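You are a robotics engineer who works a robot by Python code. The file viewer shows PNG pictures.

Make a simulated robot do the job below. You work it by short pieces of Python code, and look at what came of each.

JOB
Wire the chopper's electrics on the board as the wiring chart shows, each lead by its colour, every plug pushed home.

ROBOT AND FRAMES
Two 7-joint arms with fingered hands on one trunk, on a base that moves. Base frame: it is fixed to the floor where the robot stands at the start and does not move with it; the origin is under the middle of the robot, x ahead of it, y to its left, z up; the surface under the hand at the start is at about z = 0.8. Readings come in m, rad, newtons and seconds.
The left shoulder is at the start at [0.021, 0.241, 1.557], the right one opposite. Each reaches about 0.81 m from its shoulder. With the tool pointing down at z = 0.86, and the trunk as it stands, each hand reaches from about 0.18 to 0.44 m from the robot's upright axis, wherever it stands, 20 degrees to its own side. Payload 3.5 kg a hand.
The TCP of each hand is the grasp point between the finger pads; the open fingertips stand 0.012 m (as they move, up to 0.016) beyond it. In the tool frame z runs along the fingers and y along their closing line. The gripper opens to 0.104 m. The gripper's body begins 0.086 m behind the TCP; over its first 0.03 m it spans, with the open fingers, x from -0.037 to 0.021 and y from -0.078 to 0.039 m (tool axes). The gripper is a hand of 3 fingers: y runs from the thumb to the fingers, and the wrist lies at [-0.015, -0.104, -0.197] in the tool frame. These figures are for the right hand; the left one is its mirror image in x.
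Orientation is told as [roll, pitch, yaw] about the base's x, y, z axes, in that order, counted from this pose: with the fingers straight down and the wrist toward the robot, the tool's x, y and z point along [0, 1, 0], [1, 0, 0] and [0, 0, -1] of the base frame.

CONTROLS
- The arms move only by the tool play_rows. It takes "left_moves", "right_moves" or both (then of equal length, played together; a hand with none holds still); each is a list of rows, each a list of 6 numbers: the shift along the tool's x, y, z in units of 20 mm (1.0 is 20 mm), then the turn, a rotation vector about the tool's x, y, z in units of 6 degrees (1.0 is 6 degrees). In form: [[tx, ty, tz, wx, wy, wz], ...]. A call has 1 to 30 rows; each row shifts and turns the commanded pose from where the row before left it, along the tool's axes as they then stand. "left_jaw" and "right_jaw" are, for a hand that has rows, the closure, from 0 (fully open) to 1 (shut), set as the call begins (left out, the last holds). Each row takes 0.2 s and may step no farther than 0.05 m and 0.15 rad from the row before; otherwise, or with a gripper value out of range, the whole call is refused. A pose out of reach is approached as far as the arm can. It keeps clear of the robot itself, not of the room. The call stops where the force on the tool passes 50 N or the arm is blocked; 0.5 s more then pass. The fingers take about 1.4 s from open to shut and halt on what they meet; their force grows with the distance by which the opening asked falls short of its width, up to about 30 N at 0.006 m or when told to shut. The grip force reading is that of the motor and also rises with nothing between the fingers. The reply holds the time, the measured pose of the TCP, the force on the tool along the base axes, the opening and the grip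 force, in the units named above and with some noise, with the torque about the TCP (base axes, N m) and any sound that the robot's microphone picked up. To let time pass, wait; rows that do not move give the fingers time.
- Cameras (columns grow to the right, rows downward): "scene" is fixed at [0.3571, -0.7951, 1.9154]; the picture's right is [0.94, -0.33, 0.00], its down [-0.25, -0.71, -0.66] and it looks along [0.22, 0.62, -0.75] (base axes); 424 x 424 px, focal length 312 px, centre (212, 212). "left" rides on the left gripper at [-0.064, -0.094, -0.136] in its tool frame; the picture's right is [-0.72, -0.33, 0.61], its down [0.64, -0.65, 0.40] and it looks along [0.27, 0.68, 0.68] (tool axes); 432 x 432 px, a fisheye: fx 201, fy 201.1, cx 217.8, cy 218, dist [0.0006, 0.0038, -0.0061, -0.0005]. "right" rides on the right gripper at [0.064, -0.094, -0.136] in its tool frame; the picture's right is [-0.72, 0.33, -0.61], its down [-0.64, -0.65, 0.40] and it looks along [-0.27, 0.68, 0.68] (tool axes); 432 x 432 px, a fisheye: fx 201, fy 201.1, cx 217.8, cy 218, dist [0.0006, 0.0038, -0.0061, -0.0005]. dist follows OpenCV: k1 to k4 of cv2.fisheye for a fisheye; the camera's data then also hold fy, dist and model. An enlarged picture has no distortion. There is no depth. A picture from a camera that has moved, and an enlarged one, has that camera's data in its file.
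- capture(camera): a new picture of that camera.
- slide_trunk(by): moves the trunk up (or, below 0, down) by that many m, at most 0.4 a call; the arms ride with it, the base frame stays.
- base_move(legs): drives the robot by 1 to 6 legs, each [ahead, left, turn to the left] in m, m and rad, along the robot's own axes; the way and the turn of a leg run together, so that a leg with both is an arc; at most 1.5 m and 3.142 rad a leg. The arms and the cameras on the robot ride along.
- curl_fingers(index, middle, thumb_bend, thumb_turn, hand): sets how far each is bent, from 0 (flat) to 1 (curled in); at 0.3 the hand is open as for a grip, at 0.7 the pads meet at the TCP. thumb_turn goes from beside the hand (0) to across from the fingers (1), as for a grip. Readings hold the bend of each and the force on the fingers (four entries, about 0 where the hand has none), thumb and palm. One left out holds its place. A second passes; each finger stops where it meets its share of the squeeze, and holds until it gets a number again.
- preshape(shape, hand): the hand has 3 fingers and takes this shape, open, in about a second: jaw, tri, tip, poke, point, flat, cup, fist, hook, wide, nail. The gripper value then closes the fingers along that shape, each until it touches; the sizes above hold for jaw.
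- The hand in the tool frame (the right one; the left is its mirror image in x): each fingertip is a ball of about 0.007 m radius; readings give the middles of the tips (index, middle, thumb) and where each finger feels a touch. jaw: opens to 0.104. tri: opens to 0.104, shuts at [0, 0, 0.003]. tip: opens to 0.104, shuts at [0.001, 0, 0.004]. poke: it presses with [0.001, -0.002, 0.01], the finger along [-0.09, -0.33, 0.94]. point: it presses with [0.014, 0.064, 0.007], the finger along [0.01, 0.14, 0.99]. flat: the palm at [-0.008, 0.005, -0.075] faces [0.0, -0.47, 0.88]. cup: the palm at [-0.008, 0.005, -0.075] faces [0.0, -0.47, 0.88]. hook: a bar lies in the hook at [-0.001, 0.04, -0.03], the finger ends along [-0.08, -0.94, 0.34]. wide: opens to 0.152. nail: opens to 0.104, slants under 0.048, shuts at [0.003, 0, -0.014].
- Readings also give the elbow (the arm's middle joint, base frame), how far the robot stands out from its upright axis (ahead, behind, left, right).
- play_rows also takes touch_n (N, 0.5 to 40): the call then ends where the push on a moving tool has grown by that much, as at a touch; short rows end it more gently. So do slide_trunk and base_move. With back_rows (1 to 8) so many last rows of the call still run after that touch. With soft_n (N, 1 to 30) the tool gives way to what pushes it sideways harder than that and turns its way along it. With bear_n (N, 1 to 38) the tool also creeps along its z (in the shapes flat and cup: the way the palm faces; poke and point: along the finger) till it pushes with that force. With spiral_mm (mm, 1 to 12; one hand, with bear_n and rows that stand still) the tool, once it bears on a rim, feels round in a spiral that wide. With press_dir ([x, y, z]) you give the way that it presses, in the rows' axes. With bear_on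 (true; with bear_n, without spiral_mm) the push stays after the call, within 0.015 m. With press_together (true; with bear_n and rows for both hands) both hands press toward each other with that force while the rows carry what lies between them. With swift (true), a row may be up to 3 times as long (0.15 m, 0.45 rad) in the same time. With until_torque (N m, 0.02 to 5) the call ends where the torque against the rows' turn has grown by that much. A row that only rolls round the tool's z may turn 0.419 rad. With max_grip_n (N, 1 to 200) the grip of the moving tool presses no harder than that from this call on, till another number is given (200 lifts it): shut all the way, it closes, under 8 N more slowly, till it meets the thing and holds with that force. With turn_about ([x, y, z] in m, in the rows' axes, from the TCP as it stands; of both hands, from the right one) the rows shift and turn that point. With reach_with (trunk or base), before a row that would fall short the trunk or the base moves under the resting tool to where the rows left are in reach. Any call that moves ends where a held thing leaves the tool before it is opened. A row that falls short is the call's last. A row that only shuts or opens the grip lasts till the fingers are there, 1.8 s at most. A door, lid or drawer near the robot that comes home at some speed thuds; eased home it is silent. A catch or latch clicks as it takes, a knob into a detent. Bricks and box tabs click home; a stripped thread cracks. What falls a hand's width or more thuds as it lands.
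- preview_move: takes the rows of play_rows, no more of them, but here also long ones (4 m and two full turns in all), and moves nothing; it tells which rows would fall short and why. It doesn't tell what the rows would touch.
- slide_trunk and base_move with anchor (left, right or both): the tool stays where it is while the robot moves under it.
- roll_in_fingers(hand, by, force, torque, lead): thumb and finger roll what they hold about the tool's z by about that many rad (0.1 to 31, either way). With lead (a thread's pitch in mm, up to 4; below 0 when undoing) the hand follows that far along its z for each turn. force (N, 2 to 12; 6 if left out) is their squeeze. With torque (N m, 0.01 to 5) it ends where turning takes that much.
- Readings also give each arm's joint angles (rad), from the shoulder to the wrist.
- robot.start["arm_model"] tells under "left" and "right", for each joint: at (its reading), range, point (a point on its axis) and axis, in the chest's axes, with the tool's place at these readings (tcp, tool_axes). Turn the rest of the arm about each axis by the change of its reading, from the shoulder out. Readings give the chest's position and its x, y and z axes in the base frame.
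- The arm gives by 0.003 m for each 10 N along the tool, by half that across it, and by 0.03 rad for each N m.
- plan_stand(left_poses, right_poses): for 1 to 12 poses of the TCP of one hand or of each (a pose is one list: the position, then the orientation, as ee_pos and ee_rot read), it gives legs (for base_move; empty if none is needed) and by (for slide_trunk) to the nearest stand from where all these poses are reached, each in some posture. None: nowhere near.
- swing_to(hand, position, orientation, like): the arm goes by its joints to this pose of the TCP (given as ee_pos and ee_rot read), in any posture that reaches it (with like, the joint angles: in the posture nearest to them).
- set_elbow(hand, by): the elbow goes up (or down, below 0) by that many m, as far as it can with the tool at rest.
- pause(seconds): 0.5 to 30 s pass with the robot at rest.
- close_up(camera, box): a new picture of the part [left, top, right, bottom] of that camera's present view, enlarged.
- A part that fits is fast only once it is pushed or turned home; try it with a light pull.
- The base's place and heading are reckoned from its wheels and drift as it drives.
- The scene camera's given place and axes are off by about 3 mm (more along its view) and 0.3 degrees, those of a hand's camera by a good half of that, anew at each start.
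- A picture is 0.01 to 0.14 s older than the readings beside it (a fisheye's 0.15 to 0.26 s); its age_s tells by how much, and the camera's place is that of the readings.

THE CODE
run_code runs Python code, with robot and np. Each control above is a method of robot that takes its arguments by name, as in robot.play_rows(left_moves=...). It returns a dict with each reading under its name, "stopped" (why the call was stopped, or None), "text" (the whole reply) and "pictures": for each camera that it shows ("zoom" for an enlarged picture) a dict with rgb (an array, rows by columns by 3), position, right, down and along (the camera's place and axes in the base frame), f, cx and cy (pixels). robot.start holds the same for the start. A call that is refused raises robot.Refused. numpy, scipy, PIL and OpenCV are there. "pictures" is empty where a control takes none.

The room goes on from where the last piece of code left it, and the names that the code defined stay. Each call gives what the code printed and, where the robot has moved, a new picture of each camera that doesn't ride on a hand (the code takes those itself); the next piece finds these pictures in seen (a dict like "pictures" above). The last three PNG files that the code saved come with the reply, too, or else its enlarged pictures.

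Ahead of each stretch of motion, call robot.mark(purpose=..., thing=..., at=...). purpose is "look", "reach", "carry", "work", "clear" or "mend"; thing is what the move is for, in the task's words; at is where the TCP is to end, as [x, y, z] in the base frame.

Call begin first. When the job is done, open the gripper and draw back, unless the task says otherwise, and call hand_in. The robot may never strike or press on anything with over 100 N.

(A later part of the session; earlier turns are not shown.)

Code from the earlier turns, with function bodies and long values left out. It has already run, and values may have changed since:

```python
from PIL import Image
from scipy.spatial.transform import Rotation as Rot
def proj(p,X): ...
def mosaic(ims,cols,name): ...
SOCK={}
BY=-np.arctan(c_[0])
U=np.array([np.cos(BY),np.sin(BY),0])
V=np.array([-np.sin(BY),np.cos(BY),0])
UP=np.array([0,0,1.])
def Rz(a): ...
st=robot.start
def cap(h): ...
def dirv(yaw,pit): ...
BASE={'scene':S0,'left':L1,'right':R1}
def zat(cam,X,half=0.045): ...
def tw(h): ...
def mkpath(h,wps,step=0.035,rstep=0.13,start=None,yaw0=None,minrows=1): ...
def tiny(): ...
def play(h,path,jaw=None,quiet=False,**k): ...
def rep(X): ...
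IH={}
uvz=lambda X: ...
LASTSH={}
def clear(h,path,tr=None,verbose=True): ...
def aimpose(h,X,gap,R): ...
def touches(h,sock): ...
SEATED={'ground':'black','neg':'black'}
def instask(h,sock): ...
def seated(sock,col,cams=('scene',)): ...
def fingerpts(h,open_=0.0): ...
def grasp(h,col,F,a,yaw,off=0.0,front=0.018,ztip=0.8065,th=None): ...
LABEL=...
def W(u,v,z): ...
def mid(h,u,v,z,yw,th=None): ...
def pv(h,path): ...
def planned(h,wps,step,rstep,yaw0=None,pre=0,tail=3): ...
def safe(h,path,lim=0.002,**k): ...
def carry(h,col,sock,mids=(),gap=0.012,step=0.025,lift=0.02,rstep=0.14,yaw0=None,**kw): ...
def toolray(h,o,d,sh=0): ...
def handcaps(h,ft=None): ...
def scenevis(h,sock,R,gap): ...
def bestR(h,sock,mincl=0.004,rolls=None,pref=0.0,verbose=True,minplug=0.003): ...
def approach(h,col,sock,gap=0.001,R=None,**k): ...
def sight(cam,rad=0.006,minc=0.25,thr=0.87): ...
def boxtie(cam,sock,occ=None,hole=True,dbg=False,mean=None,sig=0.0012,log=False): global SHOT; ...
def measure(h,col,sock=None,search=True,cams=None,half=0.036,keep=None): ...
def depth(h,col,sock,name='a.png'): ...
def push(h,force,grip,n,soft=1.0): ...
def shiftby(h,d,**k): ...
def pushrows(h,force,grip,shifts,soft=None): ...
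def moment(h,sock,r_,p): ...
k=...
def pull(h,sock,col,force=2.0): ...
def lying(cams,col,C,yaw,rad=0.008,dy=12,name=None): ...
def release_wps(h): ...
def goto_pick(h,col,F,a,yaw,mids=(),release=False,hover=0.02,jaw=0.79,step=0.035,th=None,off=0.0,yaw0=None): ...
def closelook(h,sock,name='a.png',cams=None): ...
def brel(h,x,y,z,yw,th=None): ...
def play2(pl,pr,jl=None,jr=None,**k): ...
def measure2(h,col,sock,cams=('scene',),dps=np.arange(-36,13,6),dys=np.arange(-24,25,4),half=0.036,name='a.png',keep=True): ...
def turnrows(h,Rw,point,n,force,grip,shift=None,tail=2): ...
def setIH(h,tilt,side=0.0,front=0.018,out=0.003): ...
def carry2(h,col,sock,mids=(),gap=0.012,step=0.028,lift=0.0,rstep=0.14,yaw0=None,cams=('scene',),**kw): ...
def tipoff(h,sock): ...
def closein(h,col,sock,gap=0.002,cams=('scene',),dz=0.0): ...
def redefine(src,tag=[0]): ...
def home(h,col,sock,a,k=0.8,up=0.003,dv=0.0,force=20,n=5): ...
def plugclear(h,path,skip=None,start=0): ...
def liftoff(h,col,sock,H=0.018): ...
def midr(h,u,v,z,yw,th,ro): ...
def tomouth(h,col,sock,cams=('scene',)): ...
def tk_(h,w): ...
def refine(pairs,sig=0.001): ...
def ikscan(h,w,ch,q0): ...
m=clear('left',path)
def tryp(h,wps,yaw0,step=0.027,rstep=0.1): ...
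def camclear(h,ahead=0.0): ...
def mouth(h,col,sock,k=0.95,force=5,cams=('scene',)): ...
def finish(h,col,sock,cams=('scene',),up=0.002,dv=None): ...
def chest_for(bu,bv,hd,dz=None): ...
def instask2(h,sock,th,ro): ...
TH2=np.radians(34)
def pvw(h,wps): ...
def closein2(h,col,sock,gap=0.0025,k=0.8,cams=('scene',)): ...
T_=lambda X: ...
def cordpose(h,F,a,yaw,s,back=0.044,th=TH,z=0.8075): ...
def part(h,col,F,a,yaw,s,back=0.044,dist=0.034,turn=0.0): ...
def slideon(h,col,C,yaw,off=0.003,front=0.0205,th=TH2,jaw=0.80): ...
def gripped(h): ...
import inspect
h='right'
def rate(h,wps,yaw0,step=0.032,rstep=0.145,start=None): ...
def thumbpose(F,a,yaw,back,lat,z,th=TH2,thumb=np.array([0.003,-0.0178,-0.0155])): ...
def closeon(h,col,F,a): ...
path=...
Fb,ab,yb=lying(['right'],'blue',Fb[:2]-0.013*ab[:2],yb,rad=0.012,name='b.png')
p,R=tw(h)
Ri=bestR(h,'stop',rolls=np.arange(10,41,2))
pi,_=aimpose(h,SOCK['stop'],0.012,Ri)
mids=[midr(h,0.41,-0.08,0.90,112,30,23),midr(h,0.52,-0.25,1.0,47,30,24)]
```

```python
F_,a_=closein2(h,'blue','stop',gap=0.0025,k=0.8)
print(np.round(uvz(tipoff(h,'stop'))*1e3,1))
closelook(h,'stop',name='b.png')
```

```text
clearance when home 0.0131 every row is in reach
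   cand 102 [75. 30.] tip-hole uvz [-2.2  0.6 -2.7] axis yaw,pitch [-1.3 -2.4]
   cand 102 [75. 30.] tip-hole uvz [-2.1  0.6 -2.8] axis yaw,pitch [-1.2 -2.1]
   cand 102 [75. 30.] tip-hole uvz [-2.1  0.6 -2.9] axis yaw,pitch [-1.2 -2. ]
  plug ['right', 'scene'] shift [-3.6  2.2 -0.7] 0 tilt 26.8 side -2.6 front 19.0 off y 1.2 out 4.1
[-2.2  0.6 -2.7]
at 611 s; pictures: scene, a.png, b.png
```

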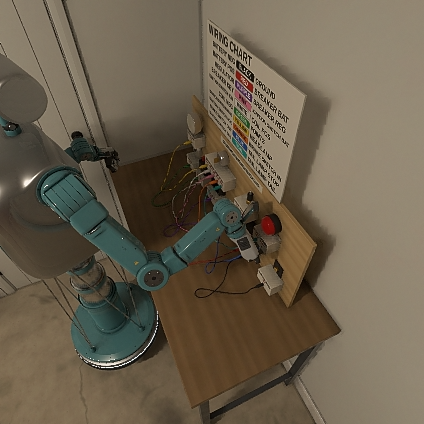

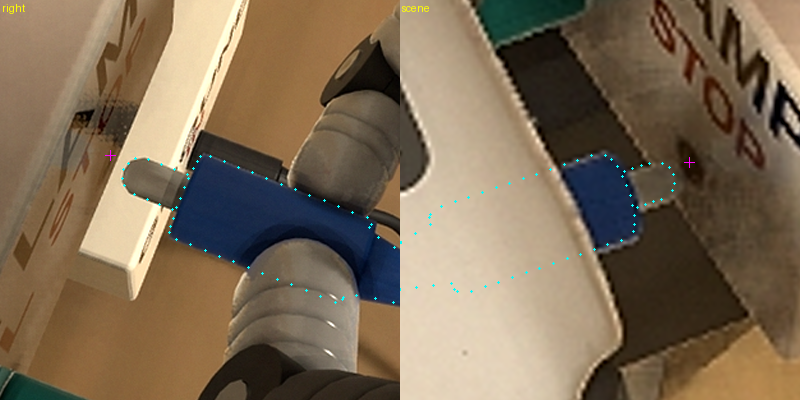

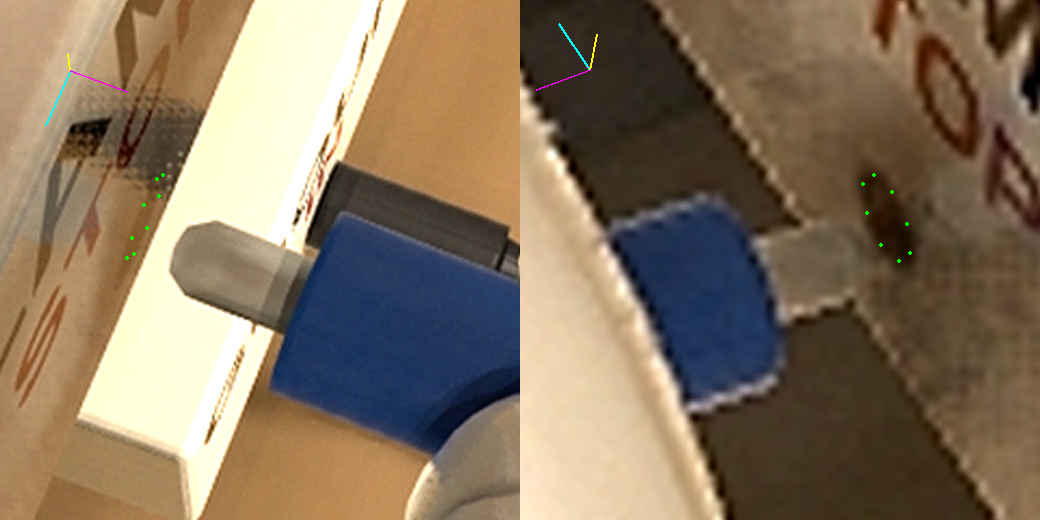

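```python
X=SOCK['stop']; acc=[]
for i in range(4):
    BASE['right']=cap('right'); pc=zat('right',X-LASTSH[h],0.014); acc.append(pc['rgb'].astype(float))
im=np.mean(acc,0); pc['position']=pc['position']+LASTSH[h]
g=im/ np.percentile(im,55)*128; g=np.clip((g-128)*2.2+128,0,255).astype(np.uint8)
I=Image.fromarray(g).resize((860,860),Image.BICUBIC); from PIL import ImageDraw; d=ImageDraw.Draw(I); s=860/g.shape[0]
for t in np.linspace(0,2*np.pi,12,endpoint=False):
    q=proj(pc,np.array([X+0.0032*(np.cos(t)*V+np.sin(t)*UP)]))[0]*s; d.ellipse([q[0]-2,q[1]-2,q[0]+2,q[1]+2],fill=(0,255,0))
q=proj(pc,np.array([X+0.001*V,X]))*s; print(q[0]-q[1]); q=proj(pc,np.array([X+0.001*UP,X]))*s; print(q[0]-q[1]); q=proj(pc,np.array([X+0.001*U,X]))*s; print(q[0]-q[1])
I.save('b.png')
```

```text
[-5.5049 12.65  ]
[-0.4007 -3.5545]
[-13.066   -4.9558]
at 611 s; pictures: b.png
```

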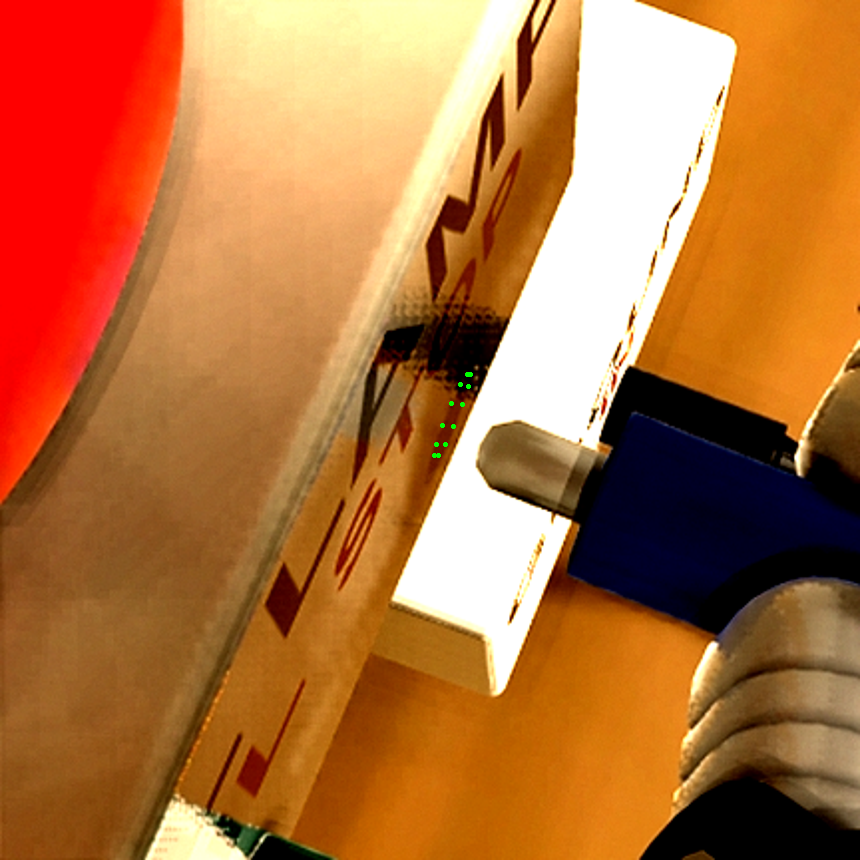

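```python
LASTSH[h]=LASTSH[h]-0.0014*V
BASE['scene']=cap('scene'); BASE['right']=cap('right')
F_,a_=measure2(h,'blue','stop',cams=('scene',),dps=(-8,-4,0,4),dys=(-6,-3,0,3,6),ss=0.05,side0=IH[h][1][1])
print(np.round(uvz(tipoff(h,'stop'))*1e3,1))
```

```text
cand 114 [83. 31.] tip-hole uvz [-2.3 -0.5 -1.4] axis yaw,pitch [-1.6 -3.1]
   cand 114 [83. 31.] tip-hole uvz [-2.3 -0.5 -1.4] axis yaw,pitch [-1.6 -3.1]
   cand 114 [83. 31.] tip-hole uvz [-2.4 -0.5 -1.4] axis yaw,pitch [-1.6 -3.2]
  plug ['right', 'scene'] shift [-3.5  0.8 -0.7] 0 tilt 27.4 side -2.1 front 18.8 off y 0.2 out 2.9
[-2.3 -0.5 -1.4]
at 611 s; pictures: a.png
```

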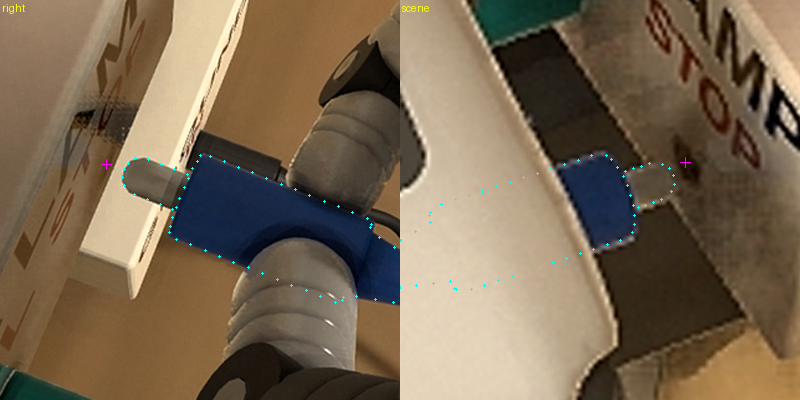

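```python
F_,a_=mouth(h,'blue','stop',k=0.85)
print(np.round(uvz(tipoff(h,'stop'))*1e3,1))
closelook(h,'stop',name='b.png')
```

```text
centred by [-0. -0.  0.]
  push 5 N: moved uvz [4.7 1.4 0.2] F [-2.7  1.6  0.4] mean [-0.5  0.3 -0.2] grip 9.9 touch [[0.0016, 0.004, -0.0111], None, [0.0042, -0.0084, -0.011]] [] None
   cand 87 [65. 26.] tip-hole uvz [2.2 0.5 0.1] axis yaw,pitch [-1.7  6.6]
   cand 87 [65. 25.] tip-hole uvz [2.2 0.5 0.2] axis yaw,pitch [-1.8  6.7]
   cand 87 [65. 26.] tip-hole uvz [2.2 0.5 0.2] axis yaw,pitch [-1.8  6.9]
  plug ['right', 'scene'] shift [-3.5  0.8 -0.7] 0 tilt 18.2 side -5.5 front 18.3 off y 1.6 out 5.3
   touch uvz [[-27.9, -3.0, -3.5], [-24.5, 8.0, 1.9]] F uvz [-0.5  0.3 -0.2] torque [-0.02, -0.05, 0.03]
[2.2 0.5 0.1]
at 613 s; pictures: scene, a.png, b.png
```

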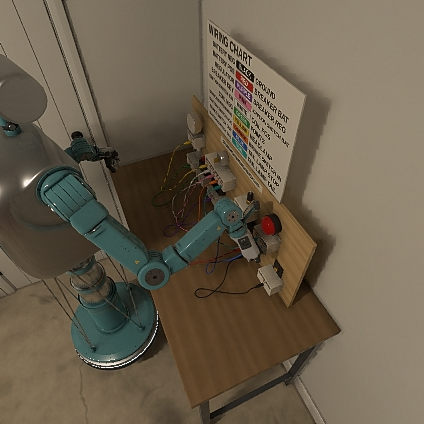

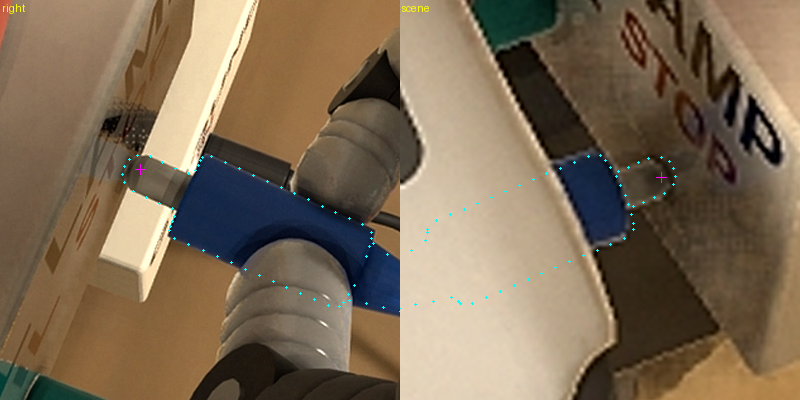

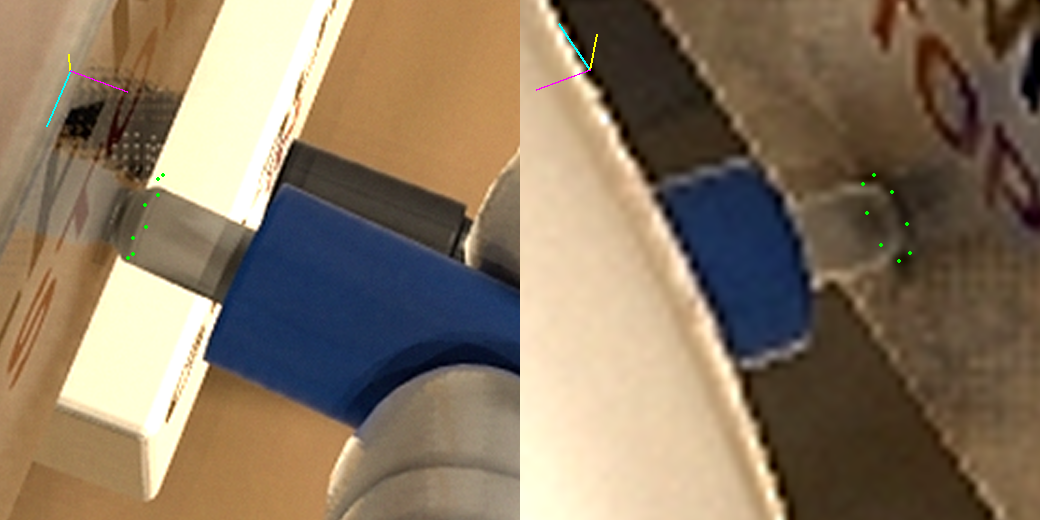

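```python
Rw=Rz(np.radians(1.0))@Rot.from_rotvec(np.radians(0.8)*V).as_matrix()
ok=turnrows(h,Rw,SOCK['stop']-LASTSH[h],4,4,16,shift=0.0016*UP); BASE['scene']=cap('scene')
F_,a_=measure2(h,'blue','stop',cams=('scene',),dps=(-8,-4,0,4,8),dys=(-6,-3,0,3,6),ss=0.06,side0=IH[h][1][1]); touches(h,'stop')
closelook(h,'stop',name='b.png'); print(ok)
```

```text
turned [0.2 0.4 1. ] F [-3.7  0.3 -0.1] grip 16.1 [] None
   cand 86 [73. 14.] tip-hole uvz [ 3.7  0.4 -1.3] axis yaw,pitch [-2.9 -6.7]
   cand 71 [58. 20.] tip-hole uvz [4.1 0.6 0.8] axis yaw,pitch [-0.8  8.3]
   cand 70 [58. 20.] tip-hole uvz [4.1 0.6 0.7] axis yaw,pitch [-0.9  8.4]
  plug ['right', 'scene'] shift [-3.5  0.8 -0.7] 0 tilt 29.4 side 1.3 front 18.2 off y -0.1 out 3.0
   touch uvz [[-23.2, -3.0, -1.4], [-24.1, 7.3, 3.6]] F uvz [-3.1  0.5 -1. ] torque [0.01, -0.07, 0.0]
False
at 614 s; pictures: scene, a.png, b.png
```

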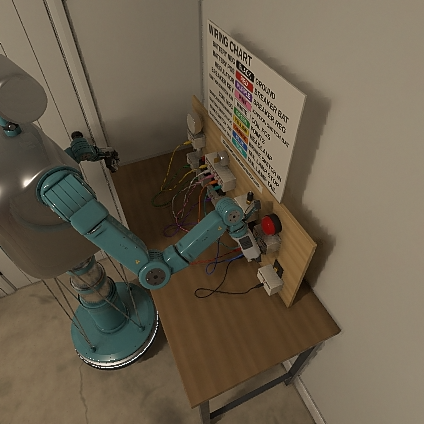

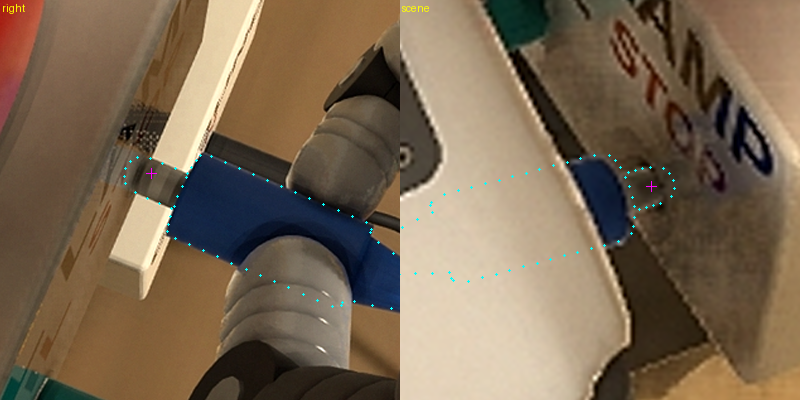

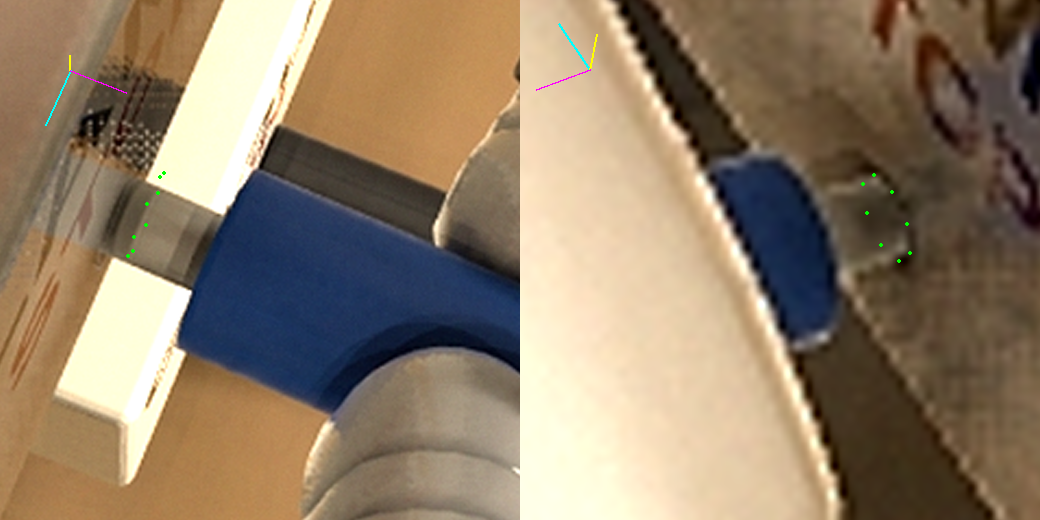

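```python
a_=dirv(BY+np.radians(-1.0),0)
ok=home(h,'blue','stop',a_,up=-0.0005,dv=-0.0004); print(ok)
closelook(h,'stop',name='b.png')
```

```text
turned [-0.   0.2  1. ] F [-13.8   1.3  -0.7] grip 25.7 ['heard: snap'] None
  gap -0.5 mm, aside 0.0, angle -3, score 58 | pinch uvz [-17.7  -1.9   2.8]
   touch uvz [[-18.0, -5.7, -3.8], [-15.6, 5.2, 1.2]] F uvz [-10.6   1.   -0.1] torque [0.0, -0.15, 0.0]
  pull: F 2.8 moved mm -2.6 [] None
True
at 617 s; pictures: scene, a.png, b.png
```

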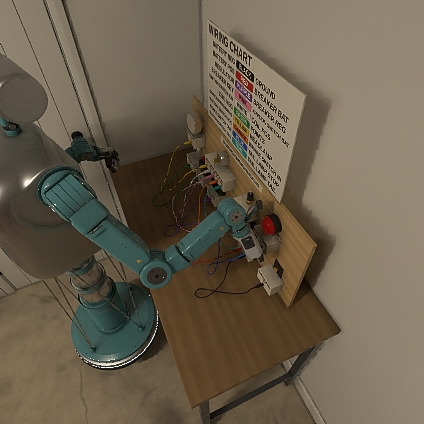

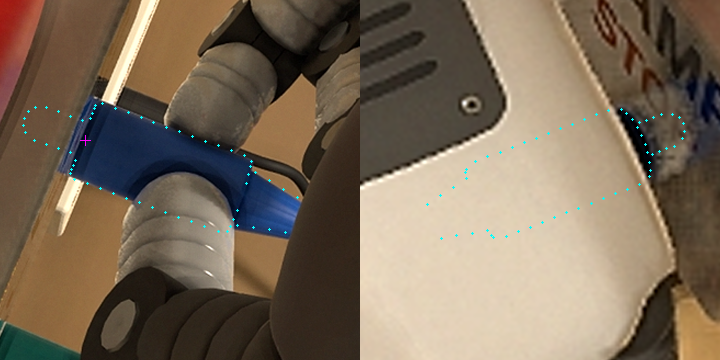

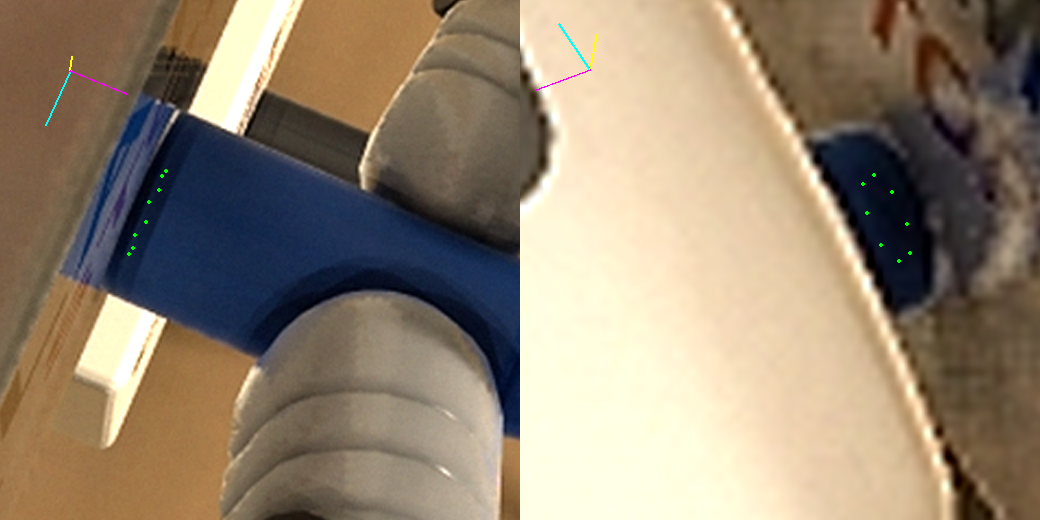

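```python
end=midr(h,0.43,-0.28,1.03,60,25,12)
wps=release_wps(h)+[midr(h,0.58,-0.33,1.065,14,27,18),end]
path=planned(h,wps,0.033,0.145,BY,pre=1,tail=1); print(len(path),[np.round(uvz(q[0]),3).tolist() for q in path]); m=clear(h,path)
assert m['board']>0.004 and m['cam']>0.004
robot.mark(purpose='clear',thing='blue plug in tail lamp STOP',at=rep(end[0]))
k=next(i for i,q in enumerate(path) if uvz(q[0])[0]<0.585)
play(h,path[:k+1],jaw=0.79,quiet=True); print(st['stopped'])
if not st['stopped']: play(h,path[k:],jaw=0.3)
for c in ('scene','left','right'): BASE[c]=cap(c)
mosaic([Image.fromarray(BASE[c]['rgb']).resize((760,760),Image.BICUBIC) for c in ('left','right')],2,'r.png')
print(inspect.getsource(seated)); print(SEATED)
```

```text
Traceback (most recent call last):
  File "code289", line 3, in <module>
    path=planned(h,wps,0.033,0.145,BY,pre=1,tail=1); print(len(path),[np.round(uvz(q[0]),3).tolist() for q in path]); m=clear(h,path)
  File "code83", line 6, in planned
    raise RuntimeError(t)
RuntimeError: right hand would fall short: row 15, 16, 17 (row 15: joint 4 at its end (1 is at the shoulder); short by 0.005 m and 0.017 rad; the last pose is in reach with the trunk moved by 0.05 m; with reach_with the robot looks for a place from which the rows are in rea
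at 617 s; pictures: scene
```

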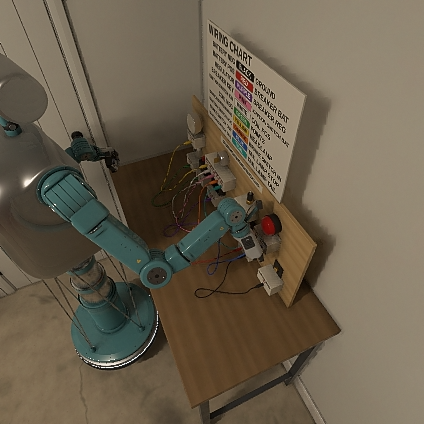

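```python
for e in [(0.45,-0.30,1.0,60,25,20),(0.44,-0.36,1.0,55,25,20),(0.46,-0.33,1.02,55,25,25),(0.42,-0.38,1.0,50,25,15)]:
    wps=release_wps(h)+[midr(h,0.58,-0.335,1.06,14,27,20),midr(h,*e)]
    print(e,rate(h,wps,BY,0.033,0.145))
tiny()
```

```text
(0.45, -0.3, 1.0, 60, 25, 20) ({'n': 12, 'q6': 1.4, 'q4': 2.36, 'dq': 0.19, 'marg': 0.13, 'board': 0.011, 'cam': 0.044, 'ik': 0.0}, 'every row is in reach')
(0.44, -0.36, 1.0, 55, 25, 20) ({'n': 11, 'q6': 1.4, 'q4': 2.32, 'dq': 0.25, 'marg': 0.13, 'board': 0.011, 'cam': 0.044, 'ik': 0.0}, 'every row is in reach')
(0.46, -0.33, 1.02, 55, 25, 25) ({'n': 11, 'q6': 1.47, 'q4': 2.32, 'dq': 0.2, 'marg': 0.13, 'board': 0.011, 'cam': 0.044, 'ik': 0.0}, 'every row is in reach')
(0.42, -0.38, 1.0, 50, 25, 15) ({'n': 11, 'q6': 1.35, 'q4': 2.36, 'dq': 0.28, 'marg': 0.13, 'board': 0.011, 'cam': 0.044, 'ik': 0.0}, 'every row is in reach')
at 617 s; pictures: scene, t.png
```

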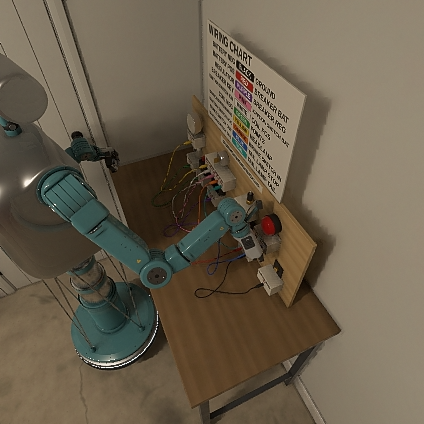

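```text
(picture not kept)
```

```python
end=midr(h,0.44,-0.32,1.0,60,25,20)
wps=release_wps(h)+[midr(h,0.58,-0.335,1.06,14,27,20),end]
path=planned(h,wps,0.033,0.145,BY,pre=1,tail=1); m=clear(h,path)
assert m['board']>0.004 and m['cam']>0.004
robot.mark(purpose='clear',thing='blue plug in tail lamp STOP',at=rep(end[0]))
k=next(i for i,q in enumerate(path) if uvz(q[0])[0]<0.575); print(k,len(path))
play(h,path[:k+1],jaw=0.79,quiet=True); print(st['stopped'])
if not st['stopped']: play(h,path[k:],jaw=0.3)
for c in ('scene','left','right'): BASE[c]=cap(c)
mosaic([Image.fromarray(BASE[c]['rgb']).resize((760,760),Image.BICUBIC) for c in ('left','right')],2,'r.png')
print(SEATED)
```

```text
clear {'table': 0.192, 'board': 0.011, 'cam': 0.044, 'wall': 0.771, 'knob': 0.694, 'ik': 0.0, 'margin': 0.132} end q [-0.65  0.29  0.9   2.29  0.85 -1.43  0.78]
6 14
None
t 621.4 stopped None | pos [ 0.4666 -0.2797  1.0026] rot [ 0.432  0.346 -0.513] F [0.0, 0.9, -0.5] w 0.0719 grip 0.1 [0.1, 0.1, 0.0, 0.0, 0.1, 0.1]
   right joints allow a turn about the tool's z of: [1.92, -3.84]
   err mm [0.6 1.5 1.5] deg [-0.28  0.12 -0.  ] q [-0.682, 0.332, 0.883, 2.295, 0.86, -1.401, 0.836]
{'ground': 'black', 'neg': 'black', 'bbat': 'red', 'pos': 'red', 'points': 'green', 'cpos': 'white', 'cneg': 'green', 'bkey': 'pink', 'breg': 'purple', 'reg': 'purple', 'iign': 'white', 'ibat': 'pink', 'head': 'yellow', 'ihead': 'yellow', 'iacc': 'orange', 'bin': 'orange', 'itail': 'teal', 'tail': 'teal', 'bout': 'blue', 'stop': 'blue'}
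at 621 s; pictures: scene, r.png
```

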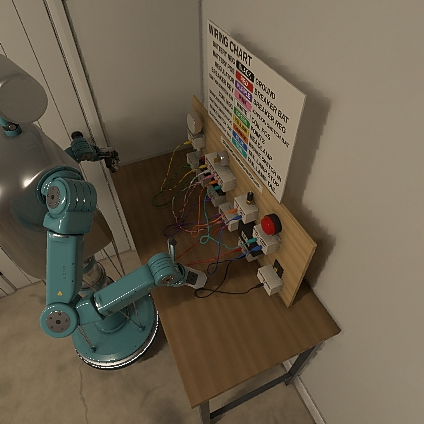

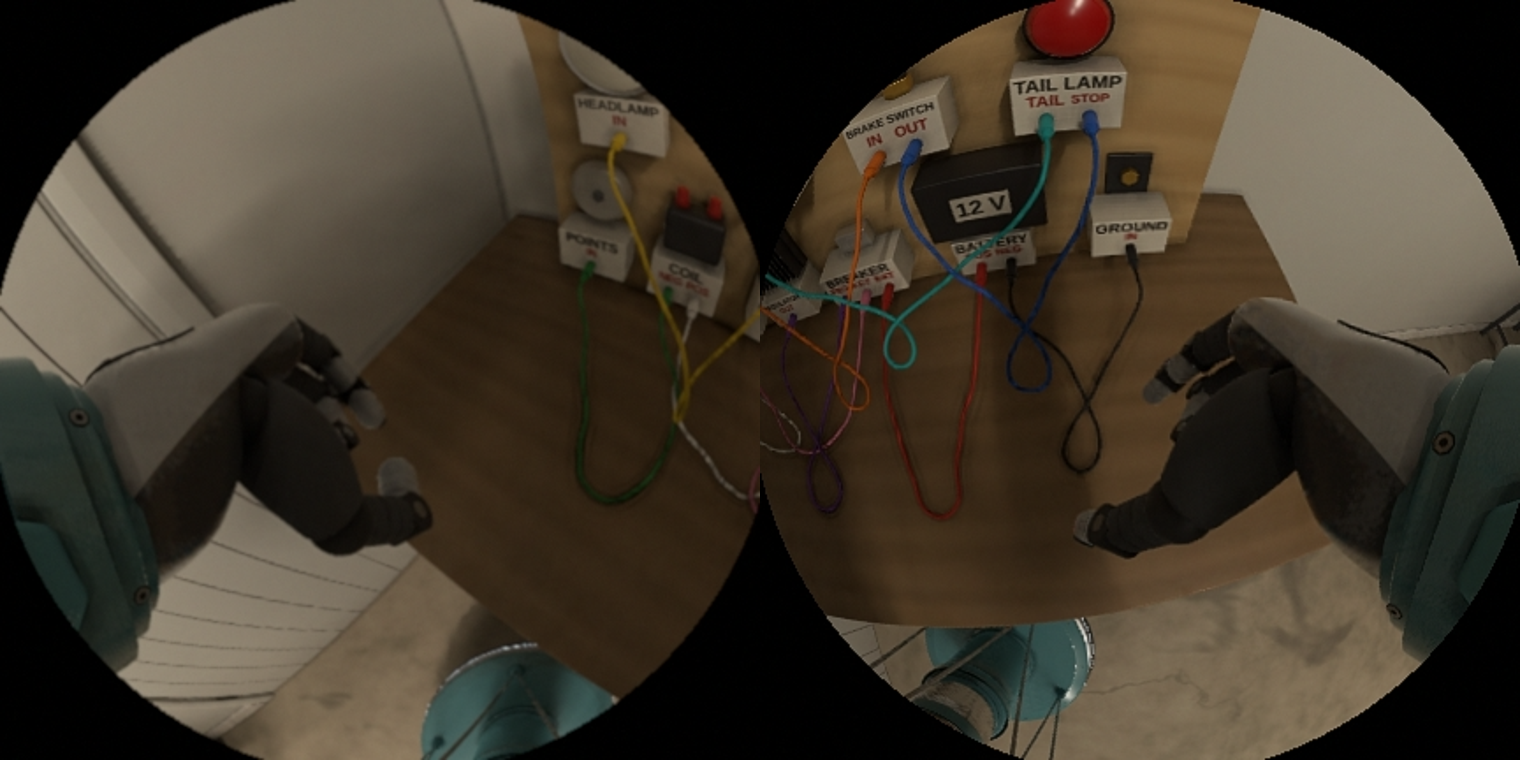

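```python
ims=[]
order=['head','ihead','iign','ibat','iacc','itail','bin','bout','tail','stop','points','cneg','cpos','reg','breg','bkey','bbat','pos','neg','ground']
for s_ in order:
    seated(s_,SEATED[s_])
    pc=zat('scene',SOCK[s_]-0.008*U,0.03)
    q=proj(pc,np.array([SOCK[s_]-0.008*U]))[0]; sc=np.linalg.norm(proj(pc,np.array([SOCK[s_]+0.01*np.array(pc['right'])]))[0]-proj(pc,np.array([SOCK[s_]]))[0])/0.01
    r_=0.028*sc; I=Image.fromarray(np.clip(pc['rgb']*1.7,0,255).astype(np.uint8)).crop((q[0]-r_,q[1]-r_,q[0]+r_,q[1]+r_)).resize((280,280),Image.BICUBIC)
    ImageDraw.Draw(I).text((4,4),LABEL[s_]+' '+SEATED[s_],fill=(255,255,0)); ims.append(I)
mosaic(ims,5,'a.png')
z_=robot.close_up(camera='scene',box=[195,10,375,210])['pictures']['zoom']
Image.fromarray(np.clip(z_['rgb']*1.3,0,255).astype(np.uint8)).resize((1000,int(1000*z_['rgb'].shape[0]/z_['rgb'].shape[1])),Image.BICUBIC).save('b.png')
```

```text
gap mm head [('scene', -0.5, 41)]
  gap mm ihead [('scene', -1.5, 54)]
  gap mm iign [('scene', 1.0, 49)]
  gap mm ibat [('scene', 1.5, 58)]
  gap mm iacc [('scene', -1.0, 58)]
  gap mm itail [('scene', -0.5, 58)]
  gap mm bin [('scene', 0.5, 57)]
  gap mm bout [('scene', -0.5, 61)]
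  gap mm tail [('scene', -0.5, 63)]
  gap mm stop [('scene', 1.5, 49)]
  gap mm points [('scene', 0.5, 46)]
  gap mm cneg [('scene', -1.5, 38)]
  gap mm cpos [('scene', 1.0, 53)]
  gap mm reg [('scene', -1.0, 58)]
  gap mm breg [('scene', 0.0, 65)]
  gap mm bkey [('scene', 1.0, 63)]
  gap mm bbat [('scene', -1.0, 53)]
  gap mm pos [('scene', -0.5, 58)]
  gap mm neg [('scene', 0.5, 37)]
  gap mm ground [('scene', -1.0, 56)]
at 621 s; pictures: a.png, b.png
```

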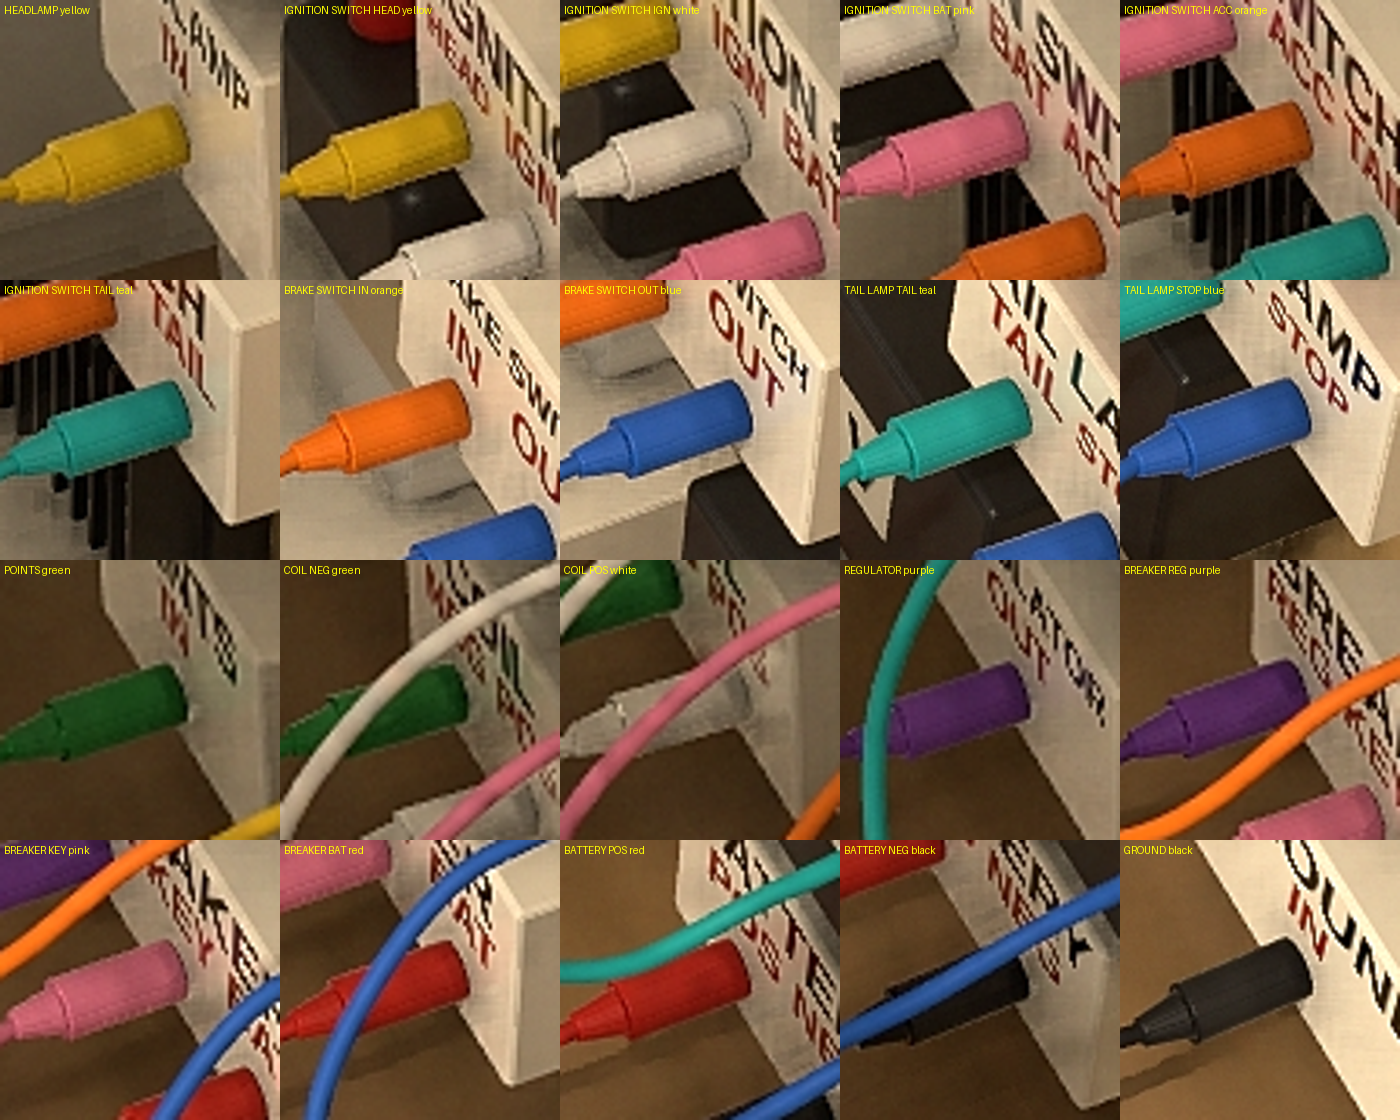

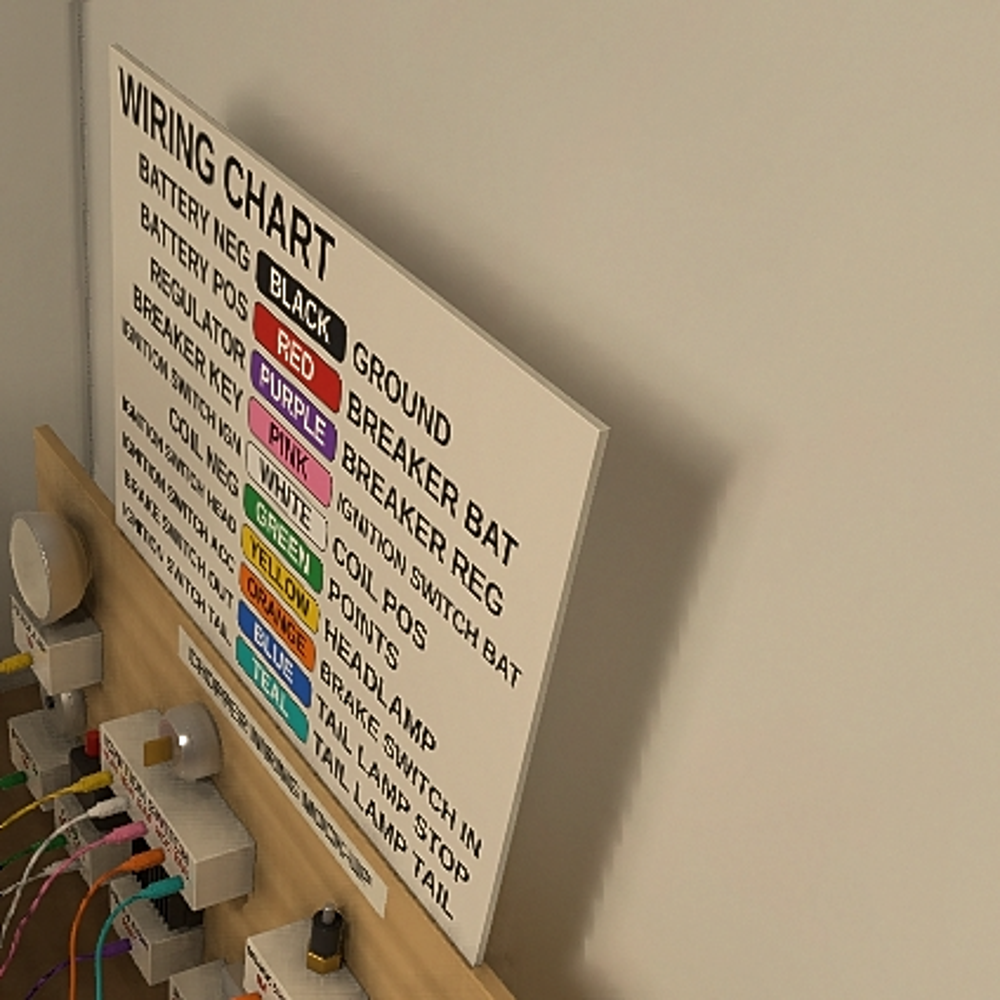

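Request:
hand_in()

```text
Handed in.
```

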